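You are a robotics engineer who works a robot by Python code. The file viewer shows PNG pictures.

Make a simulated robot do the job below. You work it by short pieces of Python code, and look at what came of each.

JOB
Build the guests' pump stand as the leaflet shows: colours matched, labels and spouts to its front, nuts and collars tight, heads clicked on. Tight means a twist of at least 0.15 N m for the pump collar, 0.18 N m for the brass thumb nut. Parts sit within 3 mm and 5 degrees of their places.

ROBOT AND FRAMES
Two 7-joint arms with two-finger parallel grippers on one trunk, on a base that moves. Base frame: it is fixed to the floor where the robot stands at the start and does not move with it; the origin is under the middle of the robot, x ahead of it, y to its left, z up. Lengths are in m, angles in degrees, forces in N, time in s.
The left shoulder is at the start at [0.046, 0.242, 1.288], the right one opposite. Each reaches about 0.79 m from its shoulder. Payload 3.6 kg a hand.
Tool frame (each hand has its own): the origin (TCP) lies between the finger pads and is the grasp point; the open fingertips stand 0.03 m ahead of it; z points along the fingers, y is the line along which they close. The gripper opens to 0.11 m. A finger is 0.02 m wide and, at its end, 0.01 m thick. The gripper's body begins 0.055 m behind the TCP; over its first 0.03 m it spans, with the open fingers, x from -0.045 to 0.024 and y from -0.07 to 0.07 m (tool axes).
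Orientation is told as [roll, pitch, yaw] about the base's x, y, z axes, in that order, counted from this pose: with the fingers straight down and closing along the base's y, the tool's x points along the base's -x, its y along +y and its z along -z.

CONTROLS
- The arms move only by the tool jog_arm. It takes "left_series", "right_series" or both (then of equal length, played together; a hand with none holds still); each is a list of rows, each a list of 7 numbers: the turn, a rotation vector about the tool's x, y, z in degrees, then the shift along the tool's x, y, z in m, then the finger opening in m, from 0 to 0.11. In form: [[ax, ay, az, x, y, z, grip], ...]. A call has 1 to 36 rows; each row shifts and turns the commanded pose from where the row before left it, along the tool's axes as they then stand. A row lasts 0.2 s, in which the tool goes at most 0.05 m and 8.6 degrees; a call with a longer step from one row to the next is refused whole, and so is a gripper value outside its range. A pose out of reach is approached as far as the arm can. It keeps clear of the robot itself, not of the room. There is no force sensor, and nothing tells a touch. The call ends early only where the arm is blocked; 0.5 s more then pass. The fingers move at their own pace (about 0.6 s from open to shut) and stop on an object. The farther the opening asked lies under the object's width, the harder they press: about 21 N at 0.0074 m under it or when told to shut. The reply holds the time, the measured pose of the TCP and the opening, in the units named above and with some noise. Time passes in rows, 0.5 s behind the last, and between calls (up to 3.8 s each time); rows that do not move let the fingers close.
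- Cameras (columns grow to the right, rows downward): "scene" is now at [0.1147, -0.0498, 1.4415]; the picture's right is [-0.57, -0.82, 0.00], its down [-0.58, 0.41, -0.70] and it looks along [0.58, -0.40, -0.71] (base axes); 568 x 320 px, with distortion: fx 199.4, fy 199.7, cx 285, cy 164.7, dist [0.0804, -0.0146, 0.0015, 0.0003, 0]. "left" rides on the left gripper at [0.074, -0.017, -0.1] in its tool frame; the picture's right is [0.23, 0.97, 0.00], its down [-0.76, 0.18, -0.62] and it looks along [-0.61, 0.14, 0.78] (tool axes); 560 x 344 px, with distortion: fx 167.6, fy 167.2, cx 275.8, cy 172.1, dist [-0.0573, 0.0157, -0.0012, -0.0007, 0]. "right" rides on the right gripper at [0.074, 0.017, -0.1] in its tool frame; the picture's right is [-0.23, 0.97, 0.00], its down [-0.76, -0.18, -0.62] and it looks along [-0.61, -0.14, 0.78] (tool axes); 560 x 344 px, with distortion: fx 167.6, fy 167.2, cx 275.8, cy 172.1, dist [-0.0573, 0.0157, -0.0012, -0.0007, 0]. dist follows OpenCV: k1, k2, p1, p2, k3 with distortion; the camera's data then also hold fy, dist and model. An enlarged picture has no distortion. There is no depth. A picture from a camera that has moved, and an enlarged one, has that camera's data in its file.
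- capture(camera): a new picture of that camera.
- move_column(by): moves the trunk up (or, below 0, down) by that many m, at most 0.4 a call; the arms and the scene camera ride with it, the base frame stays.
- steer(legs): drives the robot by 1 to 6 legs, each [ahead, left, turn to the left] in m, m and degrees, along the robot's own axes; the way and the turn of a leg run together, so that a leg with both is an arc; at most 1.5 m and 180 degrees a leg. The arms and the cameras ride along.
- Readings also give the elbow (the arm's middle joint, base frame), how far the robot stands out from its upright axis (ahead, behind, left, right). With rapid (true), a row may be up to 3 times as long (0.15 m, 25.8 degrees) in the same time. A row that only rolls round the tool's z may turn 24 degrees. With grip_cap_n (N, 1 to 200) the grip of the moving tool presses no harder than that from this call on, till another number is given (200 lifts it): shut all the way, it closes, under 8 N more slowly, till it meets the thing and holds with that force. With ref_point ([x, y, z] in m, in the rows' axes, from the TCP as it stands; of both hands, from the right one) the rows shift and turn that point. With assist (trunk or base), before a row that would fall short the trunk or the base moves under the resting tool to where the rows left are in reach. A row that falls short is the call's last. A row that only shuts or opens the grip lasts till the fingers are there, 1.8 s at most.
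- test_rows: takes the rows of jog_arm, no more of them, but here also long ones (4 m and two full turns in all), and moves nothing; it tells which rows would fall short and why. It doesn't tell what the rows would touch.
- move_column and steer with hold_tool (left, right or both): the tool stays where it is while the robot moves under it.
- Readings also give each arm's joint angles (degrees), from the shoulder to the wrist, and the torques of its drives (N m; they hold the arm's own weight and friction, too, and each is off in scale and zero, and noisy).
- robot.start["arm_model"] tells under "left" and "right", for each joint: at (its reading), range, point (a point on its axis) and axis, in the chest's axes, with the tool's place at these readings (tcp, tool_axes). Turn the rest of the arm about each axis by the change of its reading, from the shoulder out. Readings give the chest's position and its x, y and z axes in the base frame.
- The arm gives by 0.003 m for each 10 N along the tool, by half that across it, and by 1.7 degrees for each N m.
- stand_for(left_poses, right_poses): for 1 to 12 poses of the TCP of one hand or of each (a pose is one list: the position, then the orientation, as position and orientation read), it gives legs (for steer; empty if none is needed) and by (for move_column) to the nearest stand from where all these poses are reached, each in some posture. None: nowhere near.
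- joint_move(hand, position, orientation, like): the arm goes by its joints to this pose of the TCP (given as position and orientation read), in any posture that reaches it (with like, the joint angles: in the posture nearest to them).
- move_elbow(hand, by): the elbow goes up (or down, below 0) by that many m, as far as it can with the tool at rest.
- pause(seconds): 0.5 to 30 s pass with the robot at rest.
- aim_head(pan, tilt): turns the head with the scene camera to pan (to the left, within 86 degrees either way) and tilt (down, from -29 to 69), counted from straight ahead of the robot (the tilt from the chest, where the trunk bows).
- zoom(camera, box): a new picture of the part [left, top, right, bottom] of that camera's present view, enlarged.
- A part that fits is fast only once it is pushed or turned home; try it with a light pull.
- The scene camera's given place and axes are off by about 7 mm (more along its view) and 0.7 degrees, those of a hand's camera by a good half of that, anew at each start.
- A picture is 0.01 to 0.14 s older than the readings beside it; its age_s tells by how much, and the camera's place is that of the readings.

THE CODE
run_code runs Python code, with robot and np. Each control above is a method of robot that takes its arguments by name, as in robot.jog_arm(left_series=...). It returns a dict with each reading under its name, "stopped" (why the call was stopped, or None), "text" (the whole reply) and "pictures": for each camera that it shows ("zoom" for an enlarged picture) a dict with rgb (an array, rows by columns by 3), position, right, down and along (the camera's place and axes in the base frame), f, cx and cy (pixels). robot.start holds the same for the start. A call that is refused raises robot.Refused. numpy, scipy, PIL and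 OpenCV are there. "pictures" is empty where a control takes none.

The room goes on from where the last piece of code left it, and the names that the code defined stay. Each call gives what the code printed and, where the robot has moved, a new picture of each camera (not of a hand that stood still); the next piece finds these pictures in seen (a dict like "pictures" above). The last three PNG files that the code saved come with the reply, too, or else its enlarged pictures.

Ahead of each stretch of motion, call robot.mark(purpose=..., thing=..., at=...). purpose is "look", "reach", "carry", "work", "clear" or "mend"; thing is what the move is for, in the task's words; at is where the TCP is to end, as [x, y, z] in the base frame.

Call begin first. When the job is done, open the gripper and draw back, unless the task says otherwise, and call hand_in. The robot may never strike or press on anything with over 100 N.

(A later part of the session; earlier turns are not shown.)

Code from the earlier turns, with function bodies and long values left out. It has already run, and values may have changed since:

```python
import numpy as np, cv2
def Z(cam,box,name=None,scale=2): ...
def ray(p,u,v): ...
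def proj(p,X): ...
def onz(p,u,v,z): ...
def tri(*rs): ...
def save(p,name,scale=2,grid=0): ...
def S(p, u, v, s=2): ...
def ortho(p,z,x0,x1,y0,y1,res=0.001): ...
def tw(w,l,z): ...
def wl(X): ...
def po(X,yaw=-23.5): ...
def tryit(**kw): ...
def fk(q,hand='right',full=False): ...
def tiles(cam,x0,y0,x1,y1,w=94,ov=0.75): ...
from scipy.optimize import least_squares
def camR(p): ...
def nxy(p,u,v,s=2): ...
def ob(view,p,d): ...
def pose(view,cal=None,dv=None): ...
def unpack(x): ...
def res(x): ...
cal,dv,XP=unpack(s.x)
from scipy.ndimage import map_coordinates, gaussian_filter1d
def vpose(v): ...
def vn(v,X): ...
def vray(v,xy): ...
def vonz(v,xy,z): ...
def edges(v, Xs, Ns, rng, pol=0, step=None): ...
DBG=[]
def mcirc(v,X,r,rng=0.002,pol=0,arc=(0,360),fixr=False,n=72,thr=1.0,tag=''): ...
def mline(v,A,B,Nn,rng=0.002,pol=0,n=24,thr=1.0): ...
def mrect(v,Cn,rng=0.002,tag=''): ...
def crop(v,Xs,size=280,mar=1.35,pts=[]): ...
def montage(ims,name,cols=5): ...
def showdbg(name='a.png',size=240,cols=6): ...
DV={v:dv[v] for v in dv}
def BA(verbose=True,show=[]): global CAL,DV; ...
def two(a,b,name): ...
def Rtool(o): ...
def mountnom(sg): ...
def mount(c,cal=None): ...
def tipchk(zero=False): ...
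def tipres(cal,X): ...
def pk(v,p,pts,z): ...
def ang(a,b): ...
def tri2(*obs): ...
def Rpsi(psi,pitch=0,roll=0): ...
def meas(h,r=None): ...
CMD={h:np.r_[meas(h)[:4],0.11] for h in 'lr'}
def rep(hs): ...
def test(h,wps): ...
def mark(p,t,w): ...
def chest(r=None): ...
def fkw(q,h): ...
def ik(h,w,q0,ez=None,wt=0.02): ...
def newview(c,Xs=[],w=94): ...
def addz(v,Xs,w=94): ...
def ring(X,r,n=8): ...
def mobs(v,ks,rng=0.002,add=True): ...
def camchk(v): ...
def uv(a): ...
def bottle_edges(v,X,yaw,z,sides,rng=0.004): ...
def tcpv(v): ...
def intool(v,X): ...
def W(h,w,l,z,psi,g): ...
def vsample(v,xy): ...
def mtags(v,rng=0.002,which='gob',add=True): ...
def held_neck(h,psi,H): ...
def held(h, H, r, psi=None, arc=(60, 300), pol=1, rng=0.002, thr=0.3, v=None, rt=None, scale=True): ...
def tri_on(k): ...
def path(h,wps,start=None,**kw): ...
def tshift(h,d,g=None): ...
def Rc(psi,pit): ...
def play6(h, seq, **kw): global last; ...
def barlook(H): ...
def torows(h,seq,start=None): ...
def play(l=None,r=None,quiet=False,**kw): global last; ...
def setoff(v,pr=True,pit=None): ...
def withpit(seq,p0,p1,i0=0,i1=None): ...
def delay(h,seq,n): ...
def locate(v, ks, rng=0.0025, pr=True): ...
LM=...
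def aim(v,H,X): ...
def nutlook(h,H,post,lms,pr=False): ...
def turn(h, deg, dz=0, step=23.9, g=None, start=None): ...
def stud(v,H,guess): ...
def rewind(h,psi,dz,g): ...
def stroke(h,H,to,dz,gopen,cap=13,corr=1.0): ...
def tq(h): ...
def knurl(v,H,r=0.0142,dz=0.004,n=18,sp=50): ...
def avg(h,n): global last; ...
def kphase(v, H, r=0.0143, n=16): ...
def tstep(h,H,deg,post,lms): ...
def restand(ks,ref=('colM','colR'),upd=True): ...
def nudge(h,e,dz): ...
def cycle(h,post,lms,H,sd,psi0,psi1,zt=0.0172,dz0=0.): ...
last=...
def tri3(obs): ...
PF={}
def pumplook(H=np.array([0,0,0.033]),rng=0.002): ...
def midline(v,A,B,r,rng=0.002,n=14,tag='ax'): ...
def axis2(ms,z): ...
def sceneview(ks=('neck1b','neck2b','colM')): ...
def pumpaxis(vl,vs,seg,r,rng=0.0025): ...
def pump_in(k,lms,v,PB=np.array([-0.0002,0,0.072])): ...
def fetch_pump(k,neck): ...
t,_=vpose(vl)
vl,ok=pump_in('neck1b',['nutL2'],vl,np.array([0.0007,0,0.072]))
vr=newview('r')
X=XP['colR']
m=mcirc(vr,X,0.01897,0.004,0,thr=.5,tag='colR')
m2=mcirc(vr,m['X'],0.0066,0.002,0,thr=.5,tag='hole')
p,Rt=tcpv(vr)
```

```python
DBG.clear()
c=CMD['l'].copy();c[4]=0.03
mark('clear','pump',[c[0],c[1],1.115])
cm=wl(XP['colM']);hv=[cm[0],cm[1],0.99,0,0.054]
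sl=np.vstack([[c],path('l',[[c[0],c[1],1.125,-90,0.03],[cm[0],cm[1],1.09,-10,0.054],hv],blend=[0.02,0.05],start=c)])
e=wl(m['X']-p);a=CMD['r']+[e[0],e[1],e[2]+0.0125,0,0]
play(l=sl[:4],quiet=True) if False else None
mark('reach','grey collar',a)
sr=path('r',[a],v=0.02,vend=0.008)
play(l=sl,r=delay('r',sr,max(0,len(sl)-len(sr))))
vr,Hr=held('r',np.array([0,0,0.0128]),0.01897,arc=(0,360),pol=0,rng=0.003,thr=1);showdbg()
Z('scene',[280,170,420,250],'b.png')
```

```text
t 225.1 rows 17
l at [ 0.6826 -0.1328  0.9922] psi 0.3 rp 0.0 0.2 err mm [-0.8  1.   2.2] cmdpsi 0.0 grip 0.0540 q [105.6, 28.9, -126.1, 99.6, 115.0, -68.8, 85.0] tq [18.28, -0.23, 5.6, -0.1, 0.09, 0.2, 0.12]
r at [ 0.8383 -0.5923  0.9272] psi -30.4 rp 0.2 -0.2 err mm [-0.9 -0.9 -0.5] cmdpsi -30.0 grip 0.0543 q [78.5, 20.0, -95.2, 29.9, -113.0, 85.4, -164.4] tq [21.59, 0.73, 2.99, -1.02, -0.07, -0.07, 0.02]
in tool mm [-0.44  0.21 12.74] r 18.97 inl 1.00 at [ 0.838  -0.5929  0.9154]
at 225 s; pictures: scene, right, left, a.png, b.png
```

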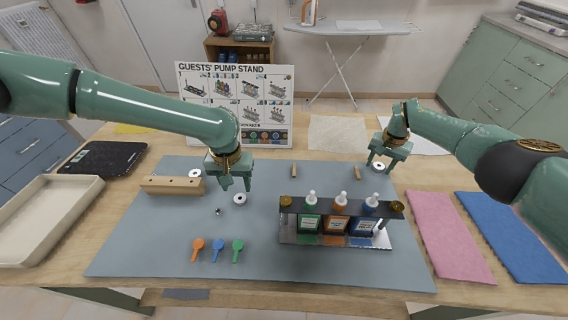

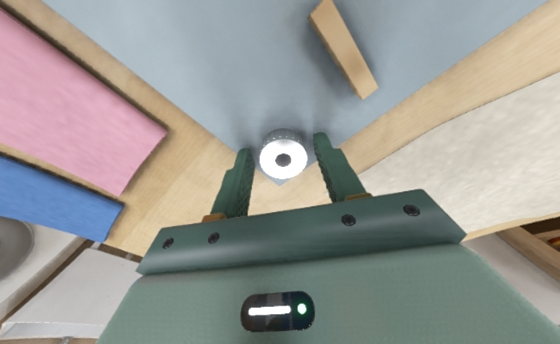

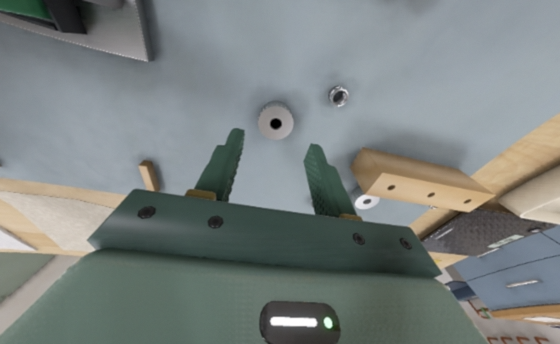

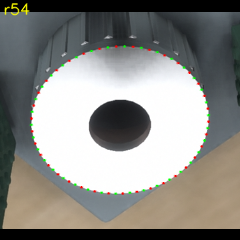

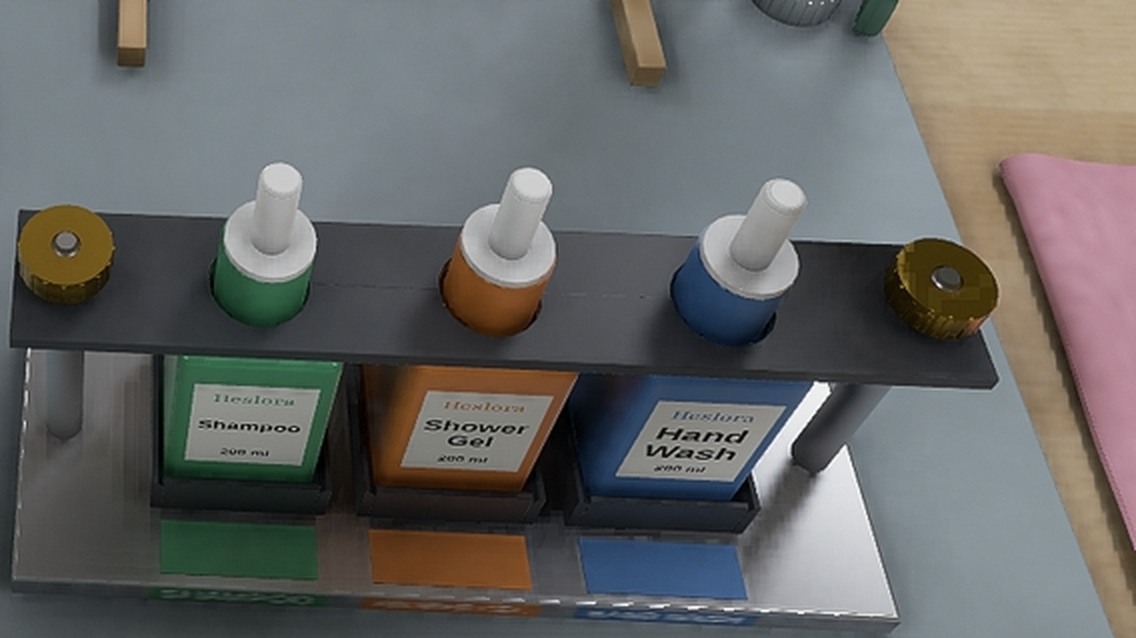

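```python
DBG.clear()
vs=restand(['postR','nutL2'],ref=('colM',),upd=False)
FLG={}
for k in ('neck1b','neck2b','neck3b'):
    X=XP[k]+[0,0,0.003];addz(vs,ring(X,.018));addz(vs,ring(X+[0,0,.03],.012))
    a=mcirc(vs,X,0.0135,0.0012,0,thr=.5,tag='fl',arc=(-120,120))
    b=mcirc(vs,XP[k],0.0135,0.0008,0,thr=.5,tag='flb',arc=(110,250),fixr=True)
    s=mcirc(vs,X+[0,0,0.030],0.006,0.0015,0,thr=.5,tag='st',arc=(-100,100))
    print(k,wl(XP[k]),'top',(wl(a['X']-XP[k])*1000).round(2),'r %.2f'%(a['r']*1000),a['inl'],'bottom',(wl(b['X']-XP[k])*1000).round(2),b['inl'],'stem',(wl(s['X']-XP[k])*1000).round(2),'r %.2f'%(s['r']*1000),s['inl'])
    FLG[k]=a
showdbg();print({k:wl(v[0]) for k,v in PF.items()})
```

```text
view bias [-0.    0.07  0.  ]
postR [ 0.6131 -0.5367  1.026 ] moved [-0.02 -0.14  0.  ] r 2.94
nutL2 [ 0.6136 -0.2769  1.0237] moved [ 0.33 -0.09  0.  ] r 13.97
neck1b [ 0.6128 -0.3363  1.0306] top [-0.67 -0.46  3.  ] r 13.51 0.7777777777777778 bottom [-0.32 -0.44  0.  ] 1.0 stem [-1.03 -0.37 33.  ] r 5.92 0.9861111111111112
neck2b [ 0.6137 -0.4066  1.0306] top [-0.    0.13  3.  ] r 13.46 0.75 bottom [0.22 0.13 0.  ] 0.7777777777777778 stem [-0.53  0.41 33.  ] r 6.00 0.9305555555555556
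neck3b [ 0.6134 -0.4761  1.0306] top [-0.15 -0.38  3.  ] r 13.39 0.8055555555555556 bottom [-0.02 -0.43  0.  ] 0.875 stem [-0.43  0.06 33.  ] r 5.80 0.8611111111111112
{'p3': array([0.714 , 0.0125, 1.0034]), 'p2': array([0.7141, 0.0725, 1.0034]), 'p1': array([0.7142, 0.1325, 1.0034])}
at 225 s; pictures: a.png
```

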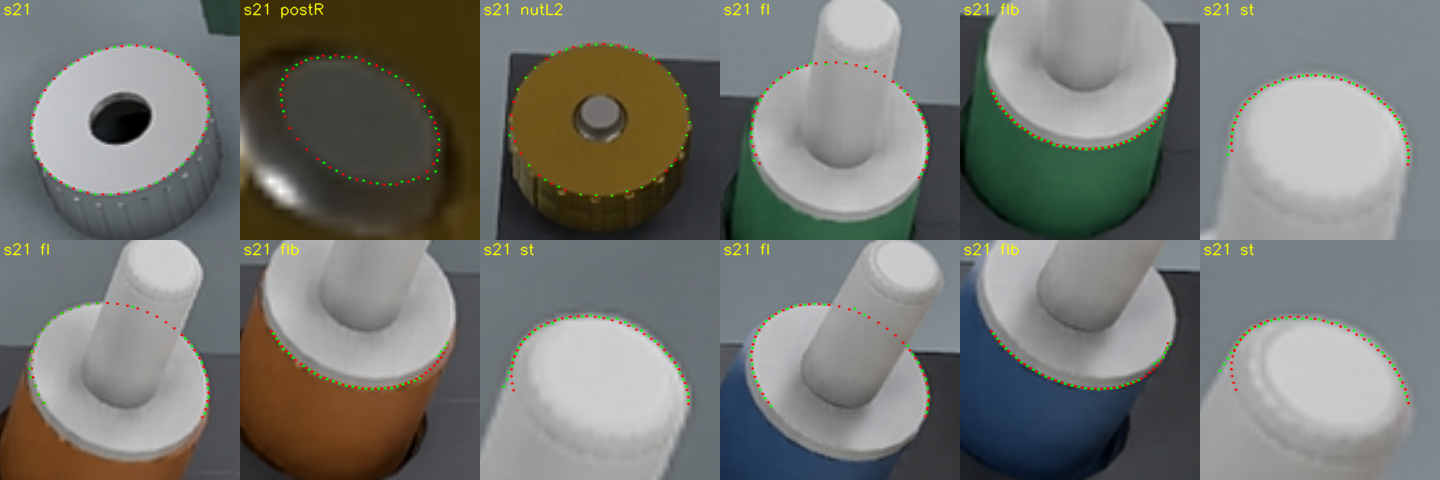

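```python
DBG.clear()
for i,(k,d) in enumerate(zip(('neck1b','neck2b','neck3b'),((-0.32,-0.44),(0.22,0.13),(-0.02,-0.43))),1):
    X=XP[k]+tw(d[0]/1000,d[1]/1000,0)
    XP['fl%d'%i]=X+[0,0,0.0027];LM['fl%d'%i]=(0.0135,0);XP['st%d'%i]=X+[0,0,0.0325]
XP['nutL2']=tw(0.6135,-0.2769,1.0237)
m=mcirc(vs,tw(0.6131,-0.5366,1.0237),0.01395,0.001,0,thr=.5,tag='nutR');print(wl(m['X']),m['r'],m['inl']);XP['nutR2']=m['X'];LM['nutR2']=(0.01395,0)
print(robot.start['arm_model']['right'])
b=wl(XP['st3'])
test('r',[[0.8388,-0.5923,1.0,-30,0],[0.72,-0.53,1.12,0,0],[b[0],b[1],1.11,10,0],[b[0],b[1],1.05,10,0],[b[0],b[1],1.05,-320,0]])
```

```text
[ 0.6137 -0.5372  1.0237] 0.013995941002707221 0.9027777777777778
{'at': [20.14, 121.91, -17.9, 136.2, -90.67, 81.73, -170.98], 'range': [[-66.0, 170.0], [-23.0, 147.0], [-147.0, 147.0], [2.0, 144.0], [-164.0, 164.0], [-164.0, 164.0], [-172.0, 172.0]], 'point': [[0.0195, -0.1737, 0.0002], [0.0195, -0.2417, 0.0002], [0.0025, -0.3211, 0.0467], [-0.0086, -0.5113, 0.1575], [0.0832, -0.4857, 0.1415], [0.2422, -0.3877, 0.0826], [0.2462, -0.3877, 0.0278]], 'axis': [[0.0, -1.0, 0.0], [-0.9388, 0.0, -0.3446], [-0.1822, -0.8488, 0.4963], [0.0102, 0.5031, 0.8642], [0.812, 0.5002, -0.3008], [-0.0993, 0.8553, -0.5085], [0.0714, 0.0001, -0.9975]], 'slides': [False, False, False, False, False, False, False], 'tcp': [0.2558, -0.3877, -0.1069], 'tool_axes': [[-0.9975, 0.0005, -0.0714], [0.0005, 1.0, 0.0001], [0.0714, 0.0001, -0.9975]]}
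every row is in reach
at 225 s; pictures: scene
```

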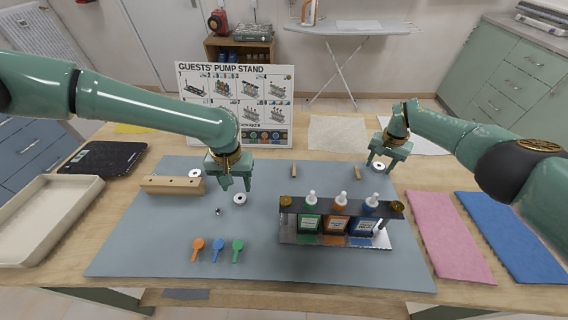

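```python
DBG.clear()
a=CMD['r'].copy();a[4]=0
play(r=[a],quiet=True);print(last['right_gripper_width'])
assert 0.034<last['right_gripper_width']<0.040
tg=[b[0]+0.0005,b[1]+0.0005,1.106,10,0]
mark('carry','grey collar',[b[0],b[1],1.055])
c=CMD['r']
play(r=path('r',[[c[0],c[1],1.0,-30,0],[0.72,-0.53,1.125,0,0],[tg[0],tg[1],1.125,10,0],tg],blend=[0.04,0.04,0.012],vend=0.008,acc=0.01))
vr=newview('r');n=locate(vr,['nutR2','fl2','fl1']);_,Hr=held('r',Hr,0.01897,arc=(0,360),pol=0,rng=0.002,thr=1,v=vr)
e=aim(vr,Hr,XP['st3']);setoff(vr);showdbg();Z('right',[150,60,420,240],'b.png')
```

```text
0.0371
t 229.3 rows 14
r at [ 0.6135 -0.4761  1.1063] psi 9.6 rp -0.2 0.1 err mm [-0.4 -0.1  0.3] cmdpsi 10.0 grip 0.0371 q [102.8, 47.1, -98.1, 120.9, -118.2, 103.5, -149.1] tq [14.11, -0.39, 7.28, -0.46, -0.06, -0.08, 0.03]
  nutR2 r 14.11 inl 0.99 [ 0.18  0.23 -2.1 ]
  fl2 r 13.95 inl 0.65 [ 1.91  3.32 -5.58]
  fl1 no fit (np.float64(0.014309029684308971), np.float64(0.5138888888888888))
in tool mm [-0.35 -0.14 12.57] r 18.97 inl 0.92 at [ 0.6151 -0.4762  1.0929]
target - part mm [ -1.73  -0.31 -29.84]
r55 true-cmd mm [ 0.88 -0.1  -0.53] deg [-0.05  0.04 -0.38]
at 229 s; pictures: scene, right, a.png, b.png
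```

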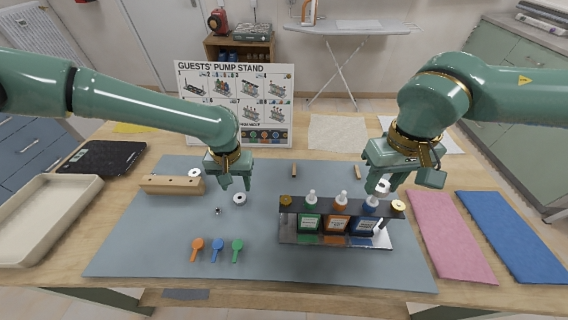

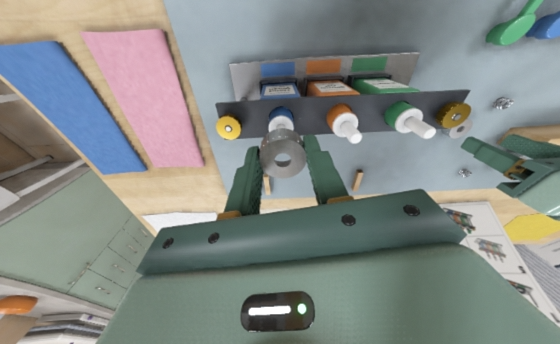

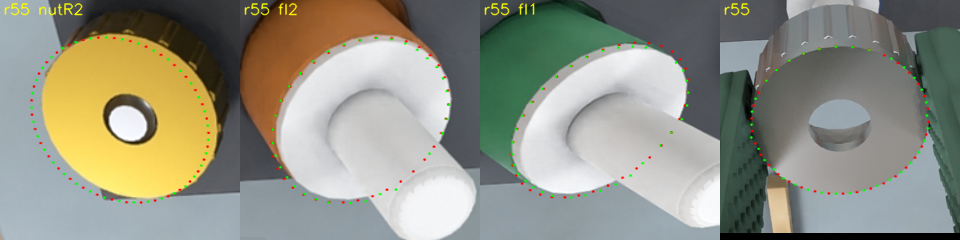

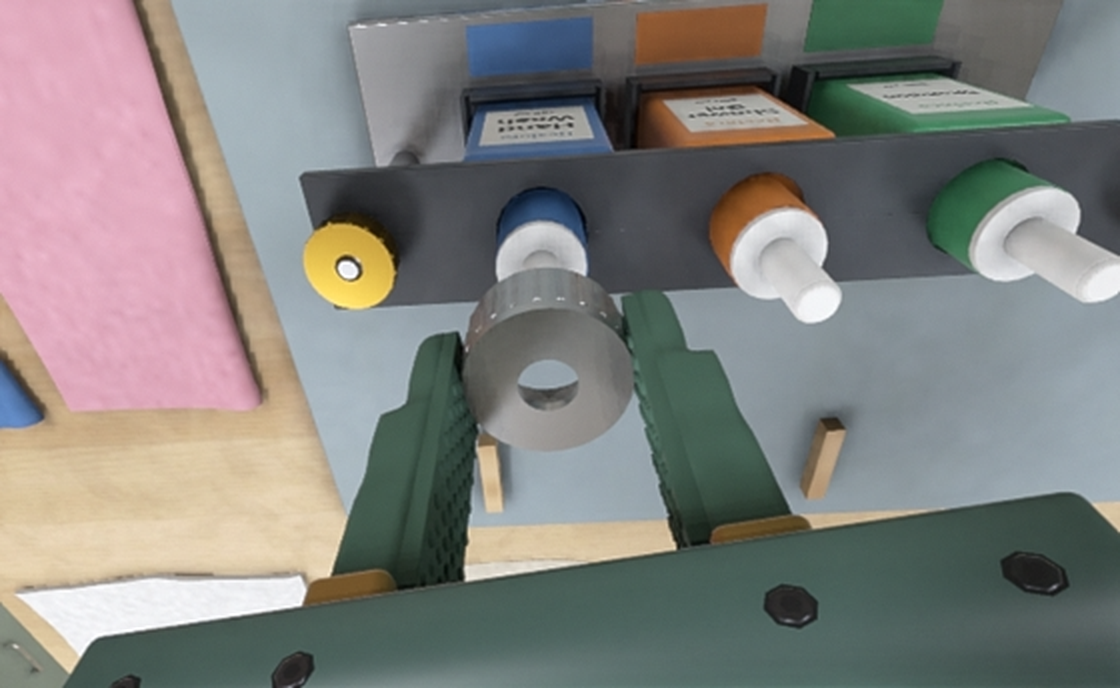

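```python
def arcs(k,t):
    X=XP[k];az=np.arctan2(*(t-X)[[1,0]]);d=np.radians
    if k.startswith('fl'):
        return [(X-[0,0,0.0027],0.0135,az+d(np.linspace(-70,70,36)),-1),(X,0.0135,az+d(np.r_[np.linspace(100,135,10),np.linspace(225,260,10)]),-1)]
    return [(X,LM[k][0],az+d(np.linspace(0,360,60,endpoint=False)),LM[k][1])]
def loc2(v,ks,pr=True,rng=(0.0025,0.0012,0.0006),keep=False):
    if not keep:DV[v]=np.zeros(6)
    for k in ks:addz(v,ring(XP[k],LM[k][0]+.005))
    for rg in rng:
        t,_=vpose(v);obs=[]
        for k in ks:
            for X,r,a,pol in arcs(k,t):
                N=np.c_[np.cos(a),np.sin(a),0*a]
                try:off,st=edges(v,X+N*r,N,rg,pol)
                except Exception as ex:continue
                ok=st>.5
                if ok.sum()<6:continue
                Q=(X+N*(r+off)[:,None])[ok];obs.append((k,X,r,Q-t,len(a),X+N*r,Q))
        if not obs:print('no landmarks');return 0
        t0=t-DV[v][3:]
        def res(d,o):
            k,X,r,U=o[:4];tt=t0+d;P=tt+U*((X[2]-tt[2])/U[:,2])[:,None];return (np.linalg.norm((P-X)[:,:2],axis=1)-r)*1000
        f=lambda d:np.concatenate([res(d,o) for o in obs]+[np.repeat(d,12)*1000*0.06])
        s=least_squares(f,DV[v][3:],loss='cauchy',f_scale=0.2,x_scale=.001);DV[v]=np.r_[0,0,0,s.x]
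    n=0
    for o in obs:
        e=res(s.x,o);inl=(np.abs(e)<0.3).sum()/o[4];n+=inl*o[4]/50;DBG.append((v,o[5],o[6],o[0]))
        if pr:print('  ',o[0],'inl %.2f med %.2f'%(inl,np.median(e)),end=';')
    if pr:print('\n  view shift',(wl(s.x)*1000).round(2))
    return n
DBG.clear();print(loc2(vr,['nutR2','fl3','fl2','fl1']));e=aim(vr,Hr,XP['st3']);showdbg()
print(loc2(vr,['nutR2','fl2']));e=aim(vr,Hr,XP['st3'])
```

```text
   nutR2 inl 0.65 med 0.10;   fl3 inl 1.00 med 0.07;   fl3 inl 0.50 med -0.06;   fl2 inl 1.00 med -0.01;   fl2 inl 1.00 med 0.01;   fl1 inl 1.00 med -0.08;   fl1 inl 1.00 med 0.10;
  view shift [-0.72  0.8  -0.8 ]
3.94
target - part mm [ -0.8    0.   -30.92]
   nutR2 inl 0.73 med 0.10;   fl2 inl 1.00 med -0.08;   fl2 inl 1.00 med 0.09;
  view shift [-0.72  0.75 -0.57]
2.0
target - part mm [ -0.8    0.06 -31.15]
at 229 s; pictures: a.png
```

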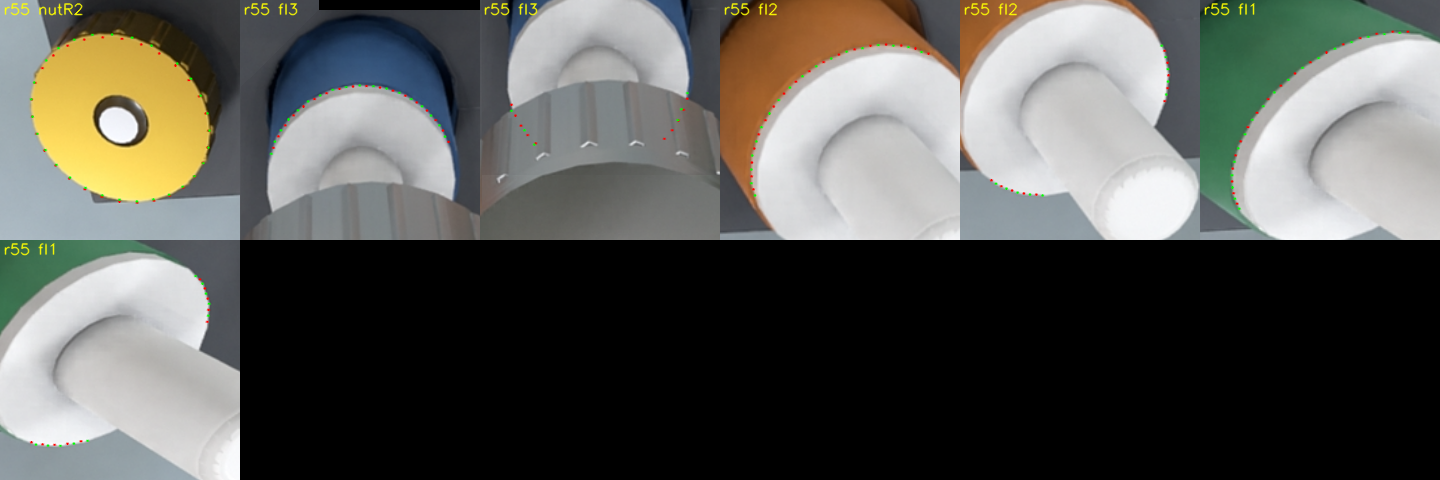

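```python
DBG.clear()
RC=0.01897
def collook(h,H,ax,lms,pr=False):
    v=newview(h);n=loc2(v,lms,pr=pr)
    import io,contextlib
    _,H2=held(h,H,RC,arc=(0,360),pol=0,rng=0.0012,thr=1,v=v)
    if H2 is not None:H=H2
    p,Rt=tcpv(v);X=p+Rt@H
    print('  lm %.1f'%n,'collar top over flange top %.2f'%((X-XP[ax])[2]*1000),'off axis',(wl(X-XP[ax])[:2]*1000).round(2),'tcp-cmd',((wl(p)-CMD[h][:3])*1000).round(2));return v,H
a=CMD['r']+[-0.0007,0,-0.0245,16,0]
play(r=path('r',[a],v=0.01,vend=0.005))
vr,Hr=collook('r',Hr,'fl3',['nutR2','fl2','fl1'],pr=True);showdbg();Z('right',[190,90,380,220],'b.png')
```

```text
t 230.3 rows 3
r at [ 0.6147 -0.4766  1.0815] psi 25.6 rp -0.2 -0.1 err mm [ 1.5 -0.6 -0. ] cmdpsi 26.0 grip 0.0371 q [101.4, 47.1, -101.4, 121.4, -119.5, 99.0, -162.5] tq [13.82, -0.05, 6.98, -0.31, -0.06, -0.05, 0.04]
   nutR2 inl 0.70 med 0.16;   fl2 inl 1.00 med -0.05;   fl2 inl 1.00 med 0.04;   fl1 inl 0.94 med 0.12;   fl1 inl 1.00 med -0.05;
  view shift [-2.12 -1.8  -0.14]
in tool mm [-0.23 -0.14 12.41] r 18.97 inl 0.92 at [ 0.6138 -0.4772  1.0696]
  lm 3.0 collar top over flange top 36.34 off axis [ 0.34 -0.75] tcp-cmd [ 0.22 -1.17  0.5 ]
at 230 s; pictures: scene, right, a.png, b.png
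```

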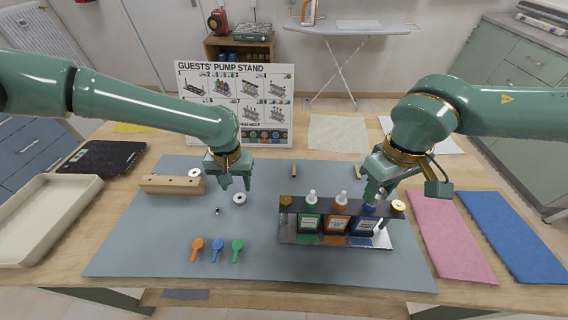

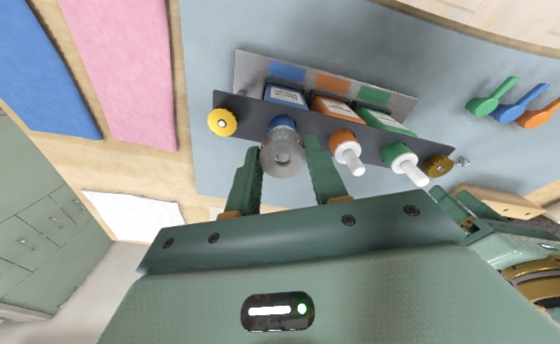

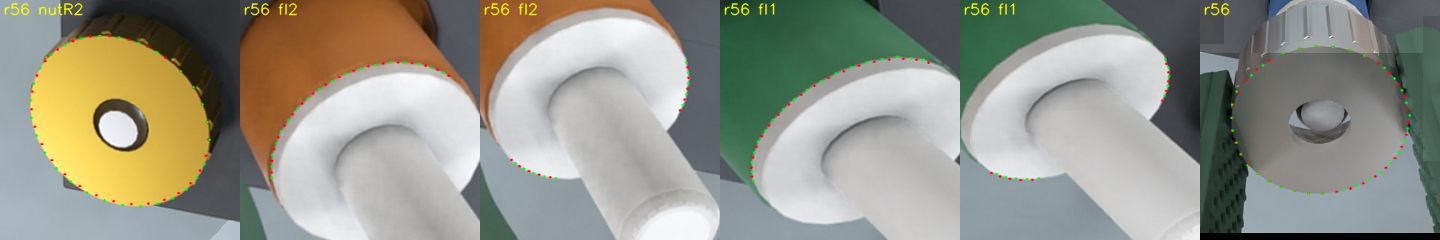

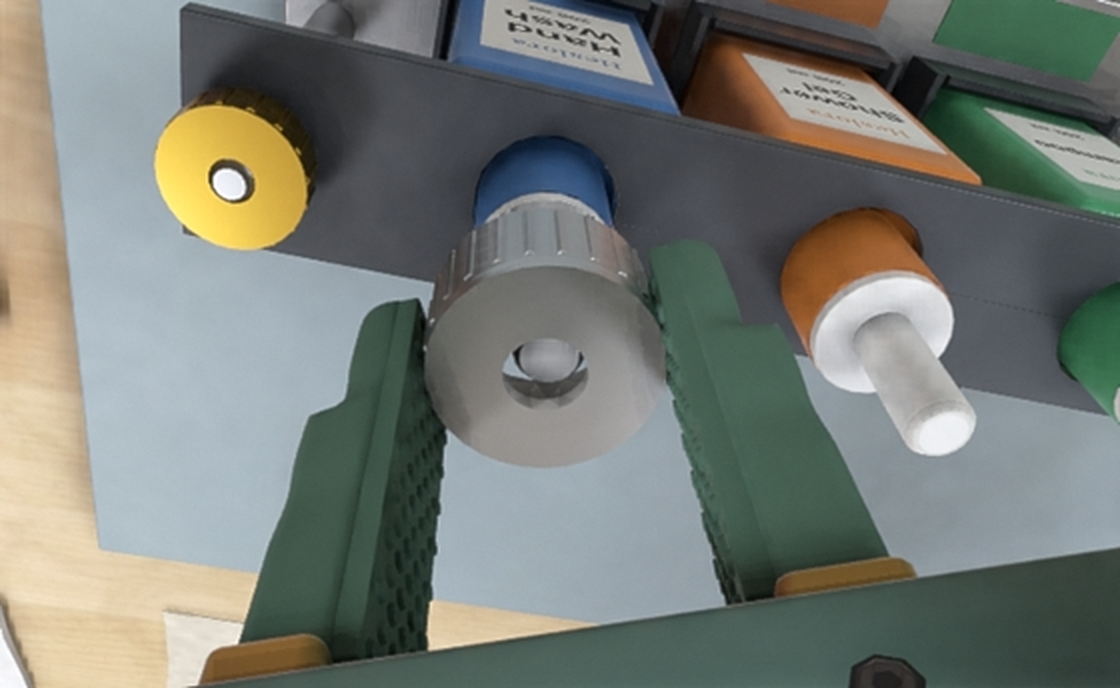

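```python
DBG.clear()
c=CMD['r']+[-0.0003,0.0007,0,0,0]
play(r=[c+[0,0,-d,0,0] for d in (0.0015,0.0035,0.006,0.009,0.012)],quiet=True)
vr,H2=collook('r',Hr,'fl3',['nutR2','fl2','fl1'])
if abs(H2[2]-Hr[2])<0.001:
    Hr=H2;c=CMD['r'].copy()
    play(r=[c+[0,0,-d,0,0] for d in (0.003,0.006,0.009,0.012,0.014)])
    vr,Hr=collook('r',Hr,'fl3',['nutR2','fl2','fl1'])
showdbg();Z('right',[190,90,380,220],'b.png')
```

```text
in tool mm [-0.24 -0.14 12.42] r 18.97 inl 0.89 at [ 0.6123 -0.476   1.058 ]
  lm 3.4 collar top over flange top 24.75 off axis [-1.1  0.5] tcp-cmd [-0.92 -0.64  0.93]
t 232.8 rows 5
r at [ 0.6125 -0.476   1.0568] psi 25.4 rp -0.2 -0.1 err mm [-0.4 -0.7  1.3] cmdpsi 26.0 grip 0.0368 q [98.4, 46.6, -102.6, 121.0, -121.8, 96.4, -160.6] tq [11.52, -0.27, 5.52, -0.38, 0.29, -0.16, -0.01]
in tool mm [-0.45 -0.12 11.78] r 18.97 inl 0.79 at [ 0.6135 -0.4762  1.0453]
  lm 3.4 collar top over flange top 12.09 off axis [0.09 0.31] tcp-cmd [ 0.09 -0.96  1.63]
at 233 s; pictures: scene, right, a.png, b.png
```

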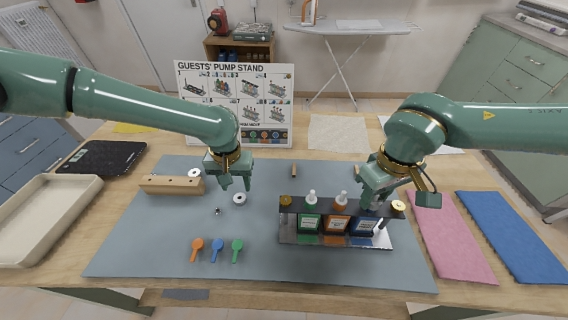

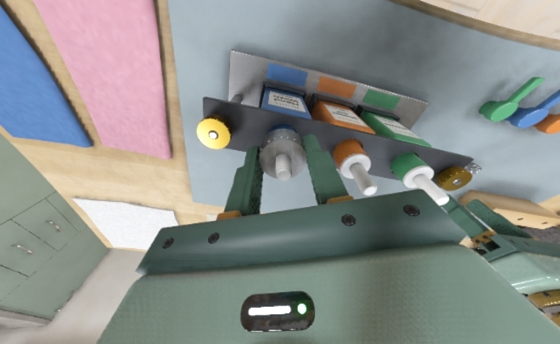

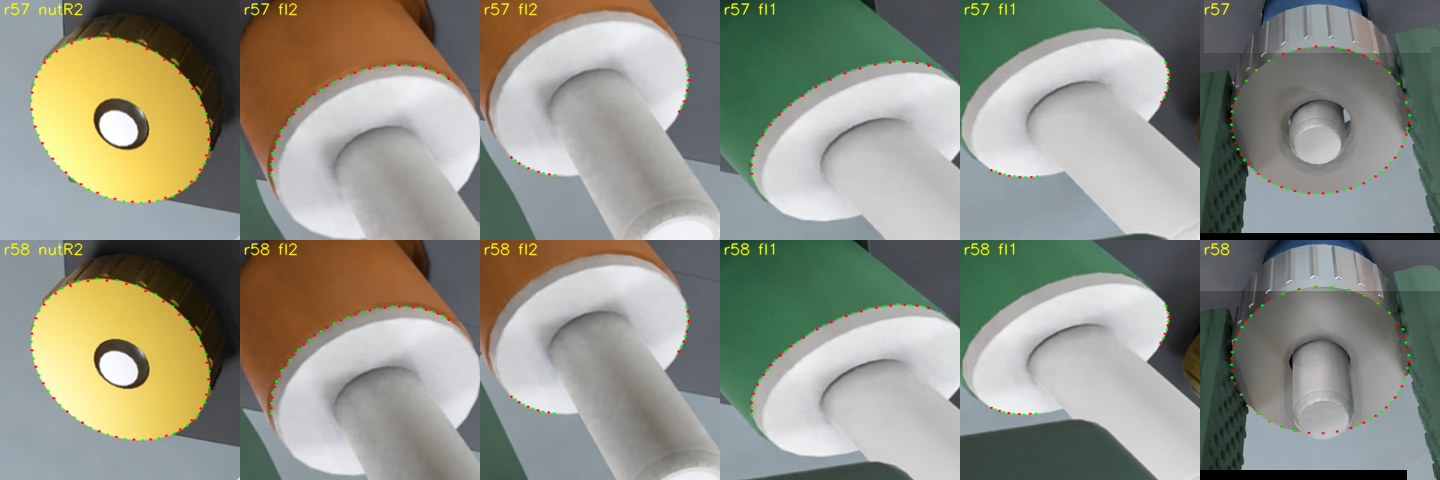

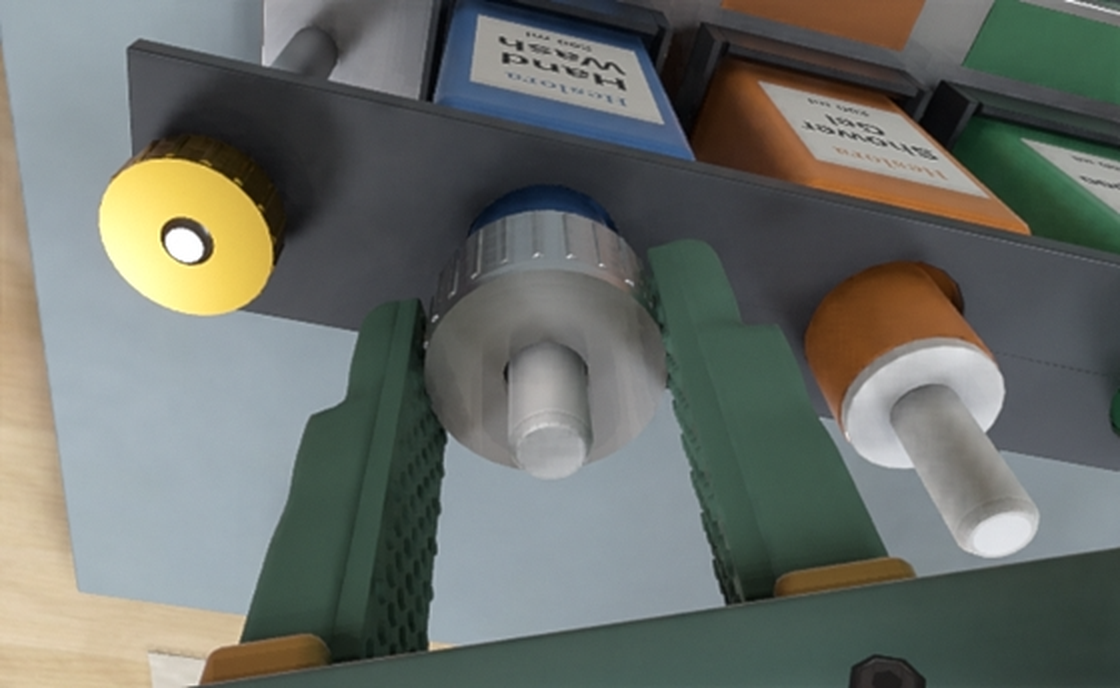

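```python
DBG.clear()
mark('work','grey collar',CMD['r']+[0,0,-0.003,0,0])
play(r=turn('r',322,dz=-0.0032))
vr,Hr=collook('r',Hr,'fl3',['nutR2','fl2','fl1'],pr=True);print('twist',tq('r'));showdbg();Z('right',[190,90,380,220],'b.png')
```

```text
t 236.6 rows 17
r at [ 0.6143 -0.4758  1.0538] psi -296.4 rp 0.0 -0.1 err mm [ 1.4 -0.5  1.5] cmdpsi -296.0 grip 0.0370 q [68.8, 45.0, -68.7, 120.6, -148.5, 126.2, 142.5] tq [12.17, 0.92, 6.04, 0.63, -0.28, -0.18, 0.05]
   nutR2 inl 0.67 med 0.20;   fl2 inl 0.39 med 0.04;   fl2 inl 0.35 med 0.30;   fl1 inl 0.17 med 0.18;
  view shift [-0.19 -2.33  0.07]
in tool mm [-0.45 -0.11 11.62] r 18.97 inl 0.82 at [ 0.6136 -0.4764  1.0432]
  lm 1.3 collar top over flange top 9.97 off axis [0.16 0.09] tcp-cmd [ 0.34 -1.51  2.54]
twist 0.04
at 237 s; pictures: scene, right, a.png, b.png
```

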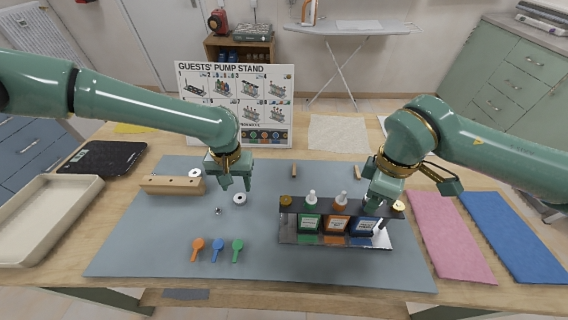

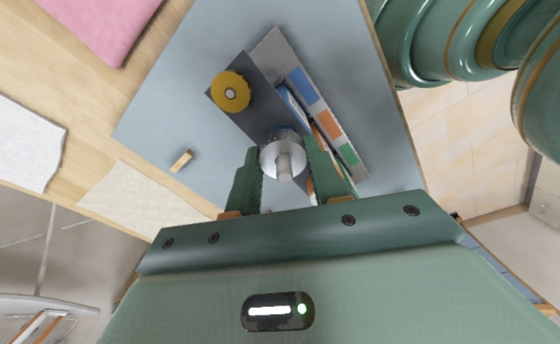

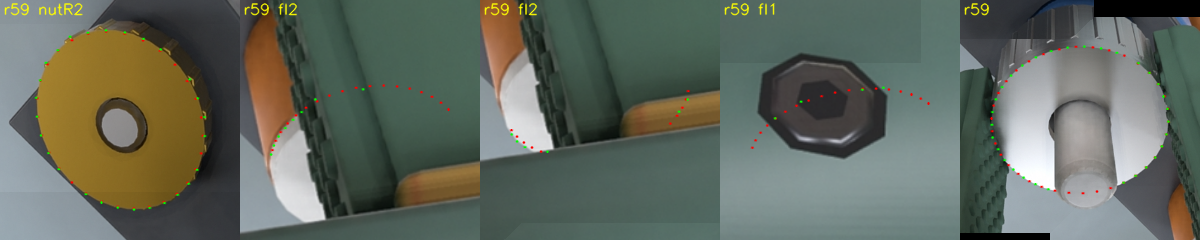

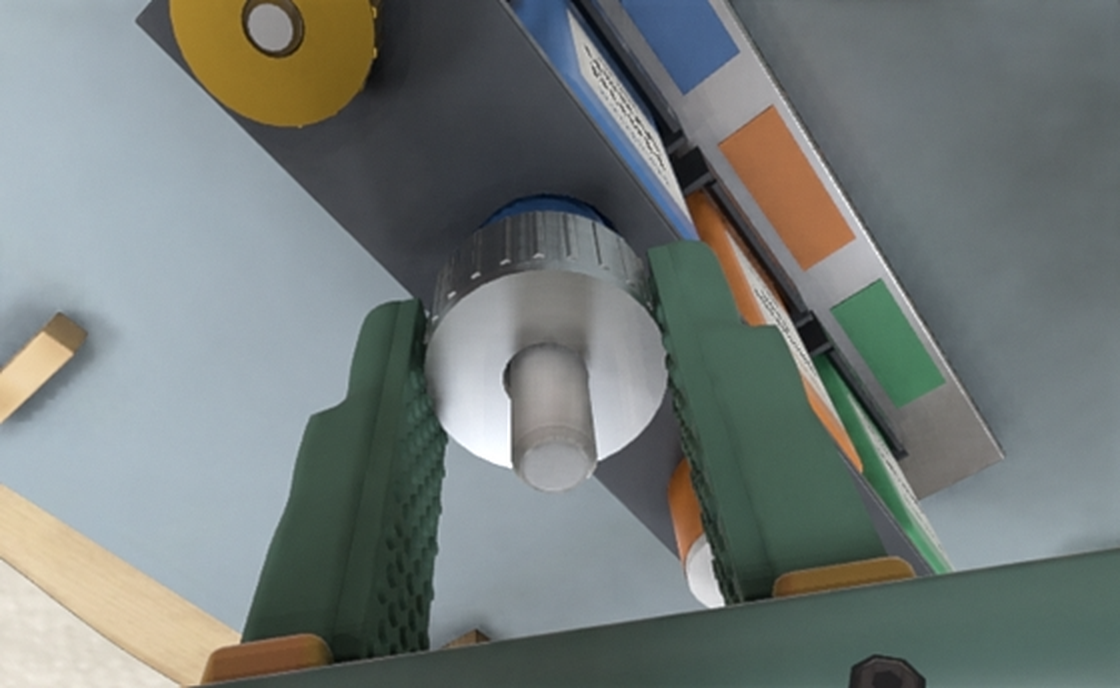

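```python
DBG.clear()
s=rewind('r',16,0.001,0.048)
print(robot.test_rows(right_series=torows('r',np.c_[s,np.zeros(len(s))]))['text'])
play(r=s)
vr,Hr=collook('r',Hr,'fl3',['nutR2','fl2','fl1'],pr=True);showdbg()
```

```text
every row is in reach
t 240.5 rows 16
r at [ 0.612  -0.4748  1.0523] psi 15.8 rp 0.3 -0.3 err mm [-1.   0.5 -1. ] cmdpsi 16.0 grip 0.0481 q [106.8, 44.6, -114.0, 120.9, -114.8, 85.9, -146.8] tq [14.62, -0.92, 6.59, -0.33, 0.06, 0.08, 0.03]
   nutR2 inl 0.98 med 0.19;   fl2 inl 1.00 med -0.03;   fl2 inl 1.00 med 0.02;   fl1 inl 1.00 med 0.05;   fl1 inl 1.00 med -0.02;
  view shift [-0.99  0.02  0.28]
in tool mm [-1.46 -0.56 10.7 ] r 18.96 inl 0.85 at [ 0.6136 -0.476   1.0427]
  lm 3.4 collar top over flange top 9.44 off axis [0.19 0.49] tcp-cmd [-0.9  -0.61  0.1 ]
at 240 s; pictures: scene, right, a.png
```

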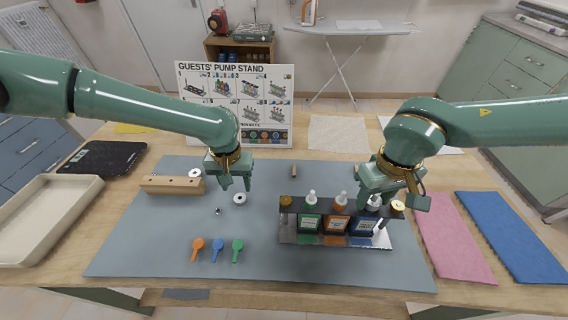

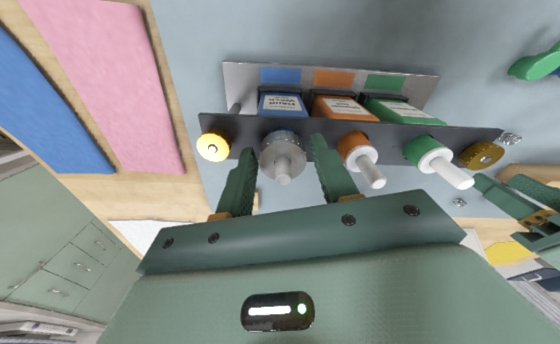

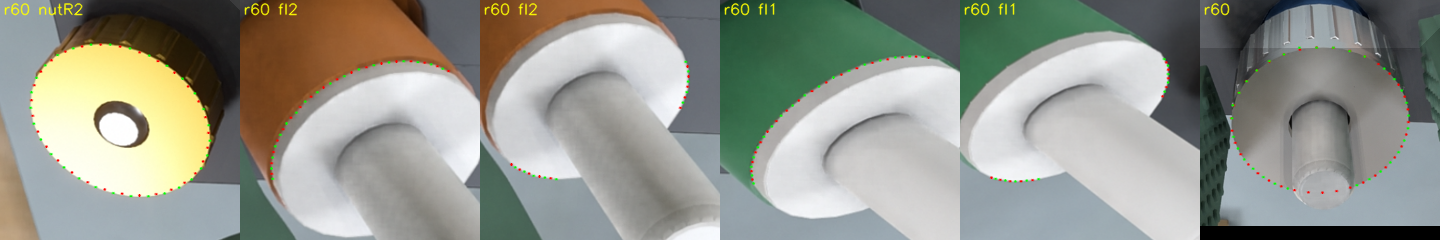

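```python
DBG.clear()
def cstroke(h,H,deg,zt=0.0118,pitch=0.003):
    a=tshift(h,[H[0]*.5,H[1]*.5,(H[2]-zt)*.7]);b=a.copy();b[4]=0
    return play(**{h:np.vstack([[a,b],turn(h,deg,dz=-pitch*deg/360,start=b)])})
cstroke('r',Hr,330)
vr,Hr=collook('r',Hr*[0,0,1],'fl3',['nutR2']);print('twist',tq('r'))
play(r=rewind('r',16,0.0,0.048),quiet=True)
vr,Hr=collook('r',Hr,'fl3',['nutR2','fl2','fl1'],pr=True);showdbg()
```

```text
t 244.8 rows 19
r at [ 0.6124 -0.4749  1.0517] psi -314.4 rp 0.0 0.0 err mm [-1.3  0.5  0.4] cmdpsi -314.0 grip 0.0369 q [65.7, 44.1, -65.4, 120.3, -152.4, 129.8, 157.4] tq [14.95, 1.24, 7.7, 1.28, -0.3, -0.31, -0.03]
in tool mm [-0.42 -0.12 11.5 ] r 18.97 inl 0.79 at [ 0.6144 -0.4764  1.0386]
  lm 1.1 collar top over flange top 5.38 off axis [0.97 0.11] tcp-cmd [ 0.33 -1.22 -1.18]
twist -0.04
   nutR2 inl 1.00 med 0.20;   fl2 inl 1.00 med -0.01;   fl2 inl 1.00 med 0.01;   fl1 inl 1.00 med 0.04;   fl1 inl 1.00 med 0.01;
  view shift [-0.57 -0.06  0.84]
in tool mm [-0.29 -0.44 11.86] r 18.97 inl 0.79 at [ 0.6136 -0.4761  1.0399]
  lm 3.4 collar top over flange top 6.68 off axis [0.23 0.44] tcp-cmd [-0.48 -0.36  0.48]
at 249 s; pictures: scene, a.png
```

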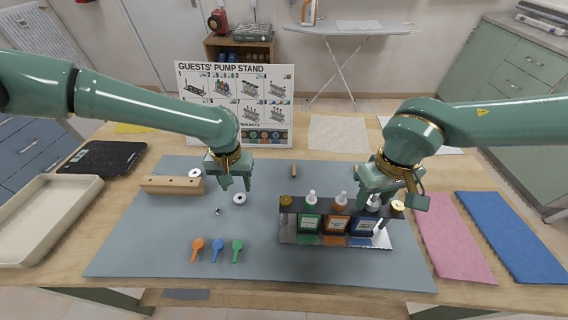

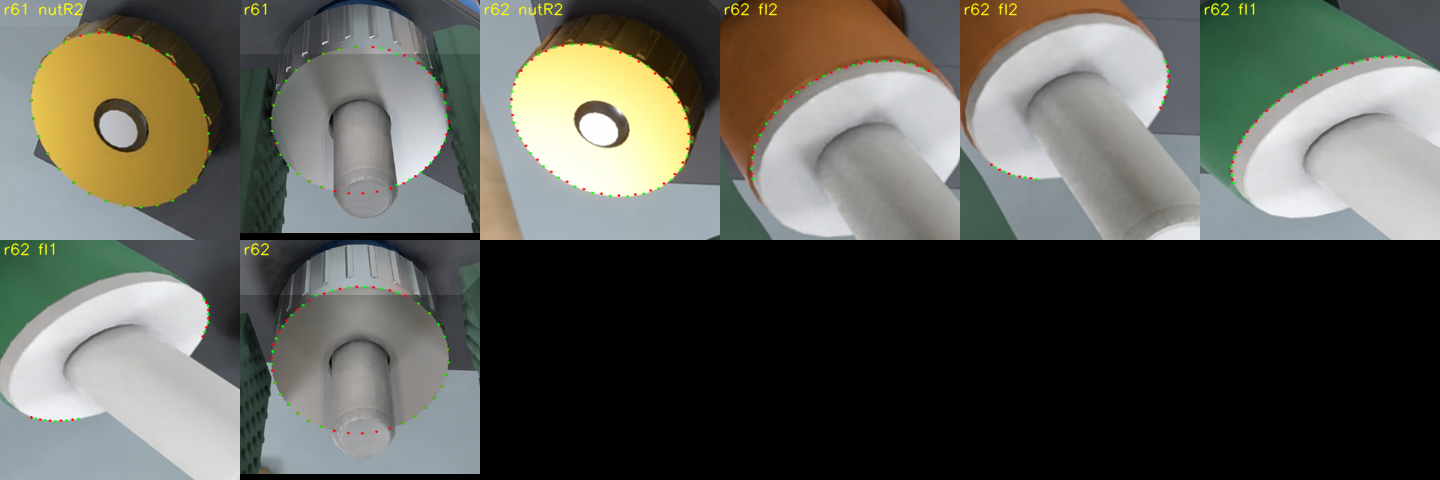

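```python
DBG.clear()
v='r55';p,Rt=tcpv(v);X=p+Rt@np.array([-0.00035,-0.00014,0.01257]);t,_=vpose(v)
m=mcirc(v,X,0.0066,0.0008,0,thr=.3,tag='top');print(wl(m['X']-X)*1000,m['r'])
for dz in (0.003,0.004):
    m2=mcirc(v,m['X']-[0,0,dz],m['r'],0.0012,-1,arc=(10-45,10+45),fixr=True,thr=.3,tag='low')
    u=(m2['X']-t)[:2];k=((m['X']-t)[:2]@u)/(u@u);print('thickness',(m['X'][2]-(t+(m2['X']-t)*k)[2])*1000,m2['inl'])
showdbg()
```

```text
[-0.0233  0.0283  0.    ] 0.006768915755200334
thickness 3.602659445279599 0.6111111111111112
thickness 5.31246260747209 0.4027777777777778
at 249 s; pictures: a.png
```

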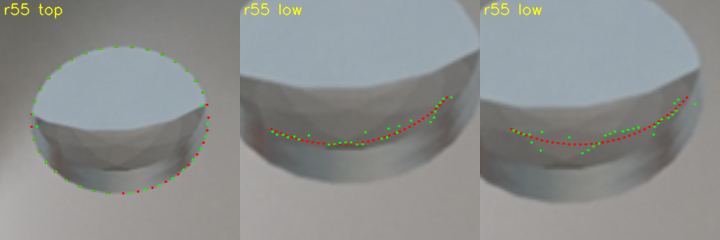

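```python
DBG.clear()
cstroke('r',Hr,330)
vr,Hr=collook('r',Hr*[0,0,1],'fl3',['nutR2']);print('twist',tq('r'));showdbg()
```

```text
t 253.2 rows 19
r at [ 0.6135 -0.4748  1.048 ] psi -314.3 rp 0.0 -0.1 err mm [-0.4  0.7 -0.5] cmdpsi -314.0 grip 0.0368 q [66.2, 44.4, -66.8, 120.3, -151.2, 127.7, 158.6] tq [13.16, 1.49, 5.94, 1.93, 0.27, 0.13, -0.04]
in tool mm [-0.13 -0.12 11.9 ] r 18.97 inl 0.83 at [ 0.6144 -0.4764  1.036 ]
  lm 1.1 collar top over flange top 2.73 off axis [0.99 0.06] tcp-cmd [ 0.32 -0.92 -0.64]
twist -0.05
at 253 s; pictures: scene, right, a.png
```

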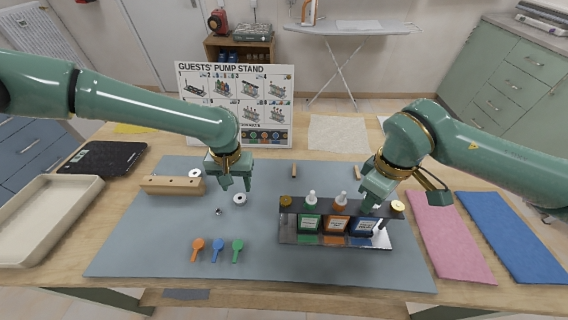

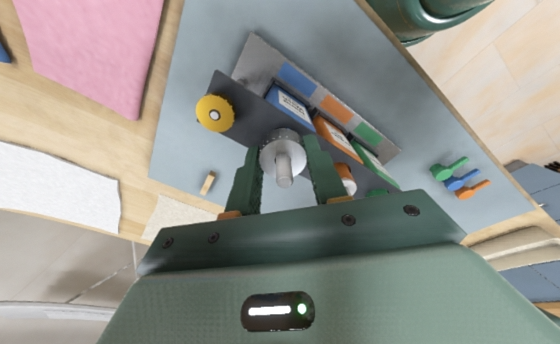

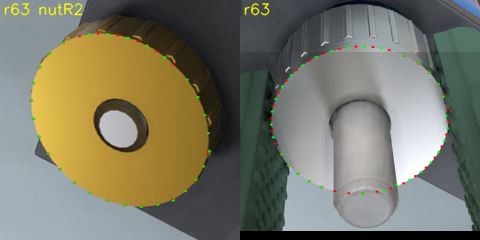

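```python
DBG.clear()
def kph(v,H,n=20,r=0.0193,full=False):
    p,Rt=tcpv(v);a=np.radians(np.linspace(-45,45,360));out=[]
    for dz in (0.004,0.007,0.010,0.013):
        Q=p+(H+np.c_[r*np.cos(a),r*np.sin(a),0*a+dz])@Rt.T;I=np.nan_to_num(vsample(v,vn(v,Q)).mean(1),nan=128);g=np.abs(gaussian_filter1d(I,1.5,order=1));out.append(((g-g.mean())*np.exp(1j*n*a)).sum())
    return abs(sum(out)) if full else np.degrees(np.angle(sum(out)))/n
print({n:round(kph(vr,Hr,n,full=True)) for n in range(14,29)})
play(r=rewind('r',-120,0.0,0.048),quiet=True)
vr,Hr=collook('r',Hr,'fl3',['fl2','fl1'],pr=True)
k0=kph(vr,Hr)
cstroke('r',Hr,95)
vr,Hr=collook('r',Hr*[0,0,1],'fl3',['nutR2','fl2']);print('twist',tq('r'),k0,kph(vr,Hr));showdbg()
```

```text
{14: 201, 15: 234, 16: 154, 17: 155, 18: 321, 19: 385, 20: 245, 21: 237, 22: 743, 23: 1266, 24: 1612, 25: 1670, 26: 1424, 27: 966, 28: 446}
   fl2 inl 1.00 med -0.03;   fl2 inl 1.00 med -0.02;   fl1 inl 0.44 med -0.03;   fl1 inl 0.50 med -0.05;
  view shift [ 1.09  0.88 -0.2 ]
in tool mm [-1.18 -0.15 11.67] r 18.97 inl 0.88 at [ 0.6135 -0.476   1.0373]
  lm 1.6 collar top over flange top 4.02 off axis [0.13 0.53] tcp-cmd [0.39 0.55 0.41]
t 258.2 rows 7
r at [ 0.6132 -0.4761  1.0475] psi -215.1 rp 0.0 -0.1 err mm [-0.3 -0.1 -0.3] cmdpsi -215.0 grip 0.0373 q [80.5, 47.2, -84.0, 120.2, -136.0, 111.1, 71.2] tq [14.79, 0.47, 7.09, 0.14, -0.43, -0.26, -0.04]
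in tool mm [-1.09 -0.13 11.58] r 18.97 inl 0.85 at [ 0.6142 -0.4763  1.0359]
  lm 1.3 collar top over flange top 2.63 off axis [0.82 0.16] tcp-cmd [ 1.52 -1.05 -0.35]
twist -0.05 -3.12381136253313 -3.245955824141017
at 258 s; pictures: scene, right, a.png
```

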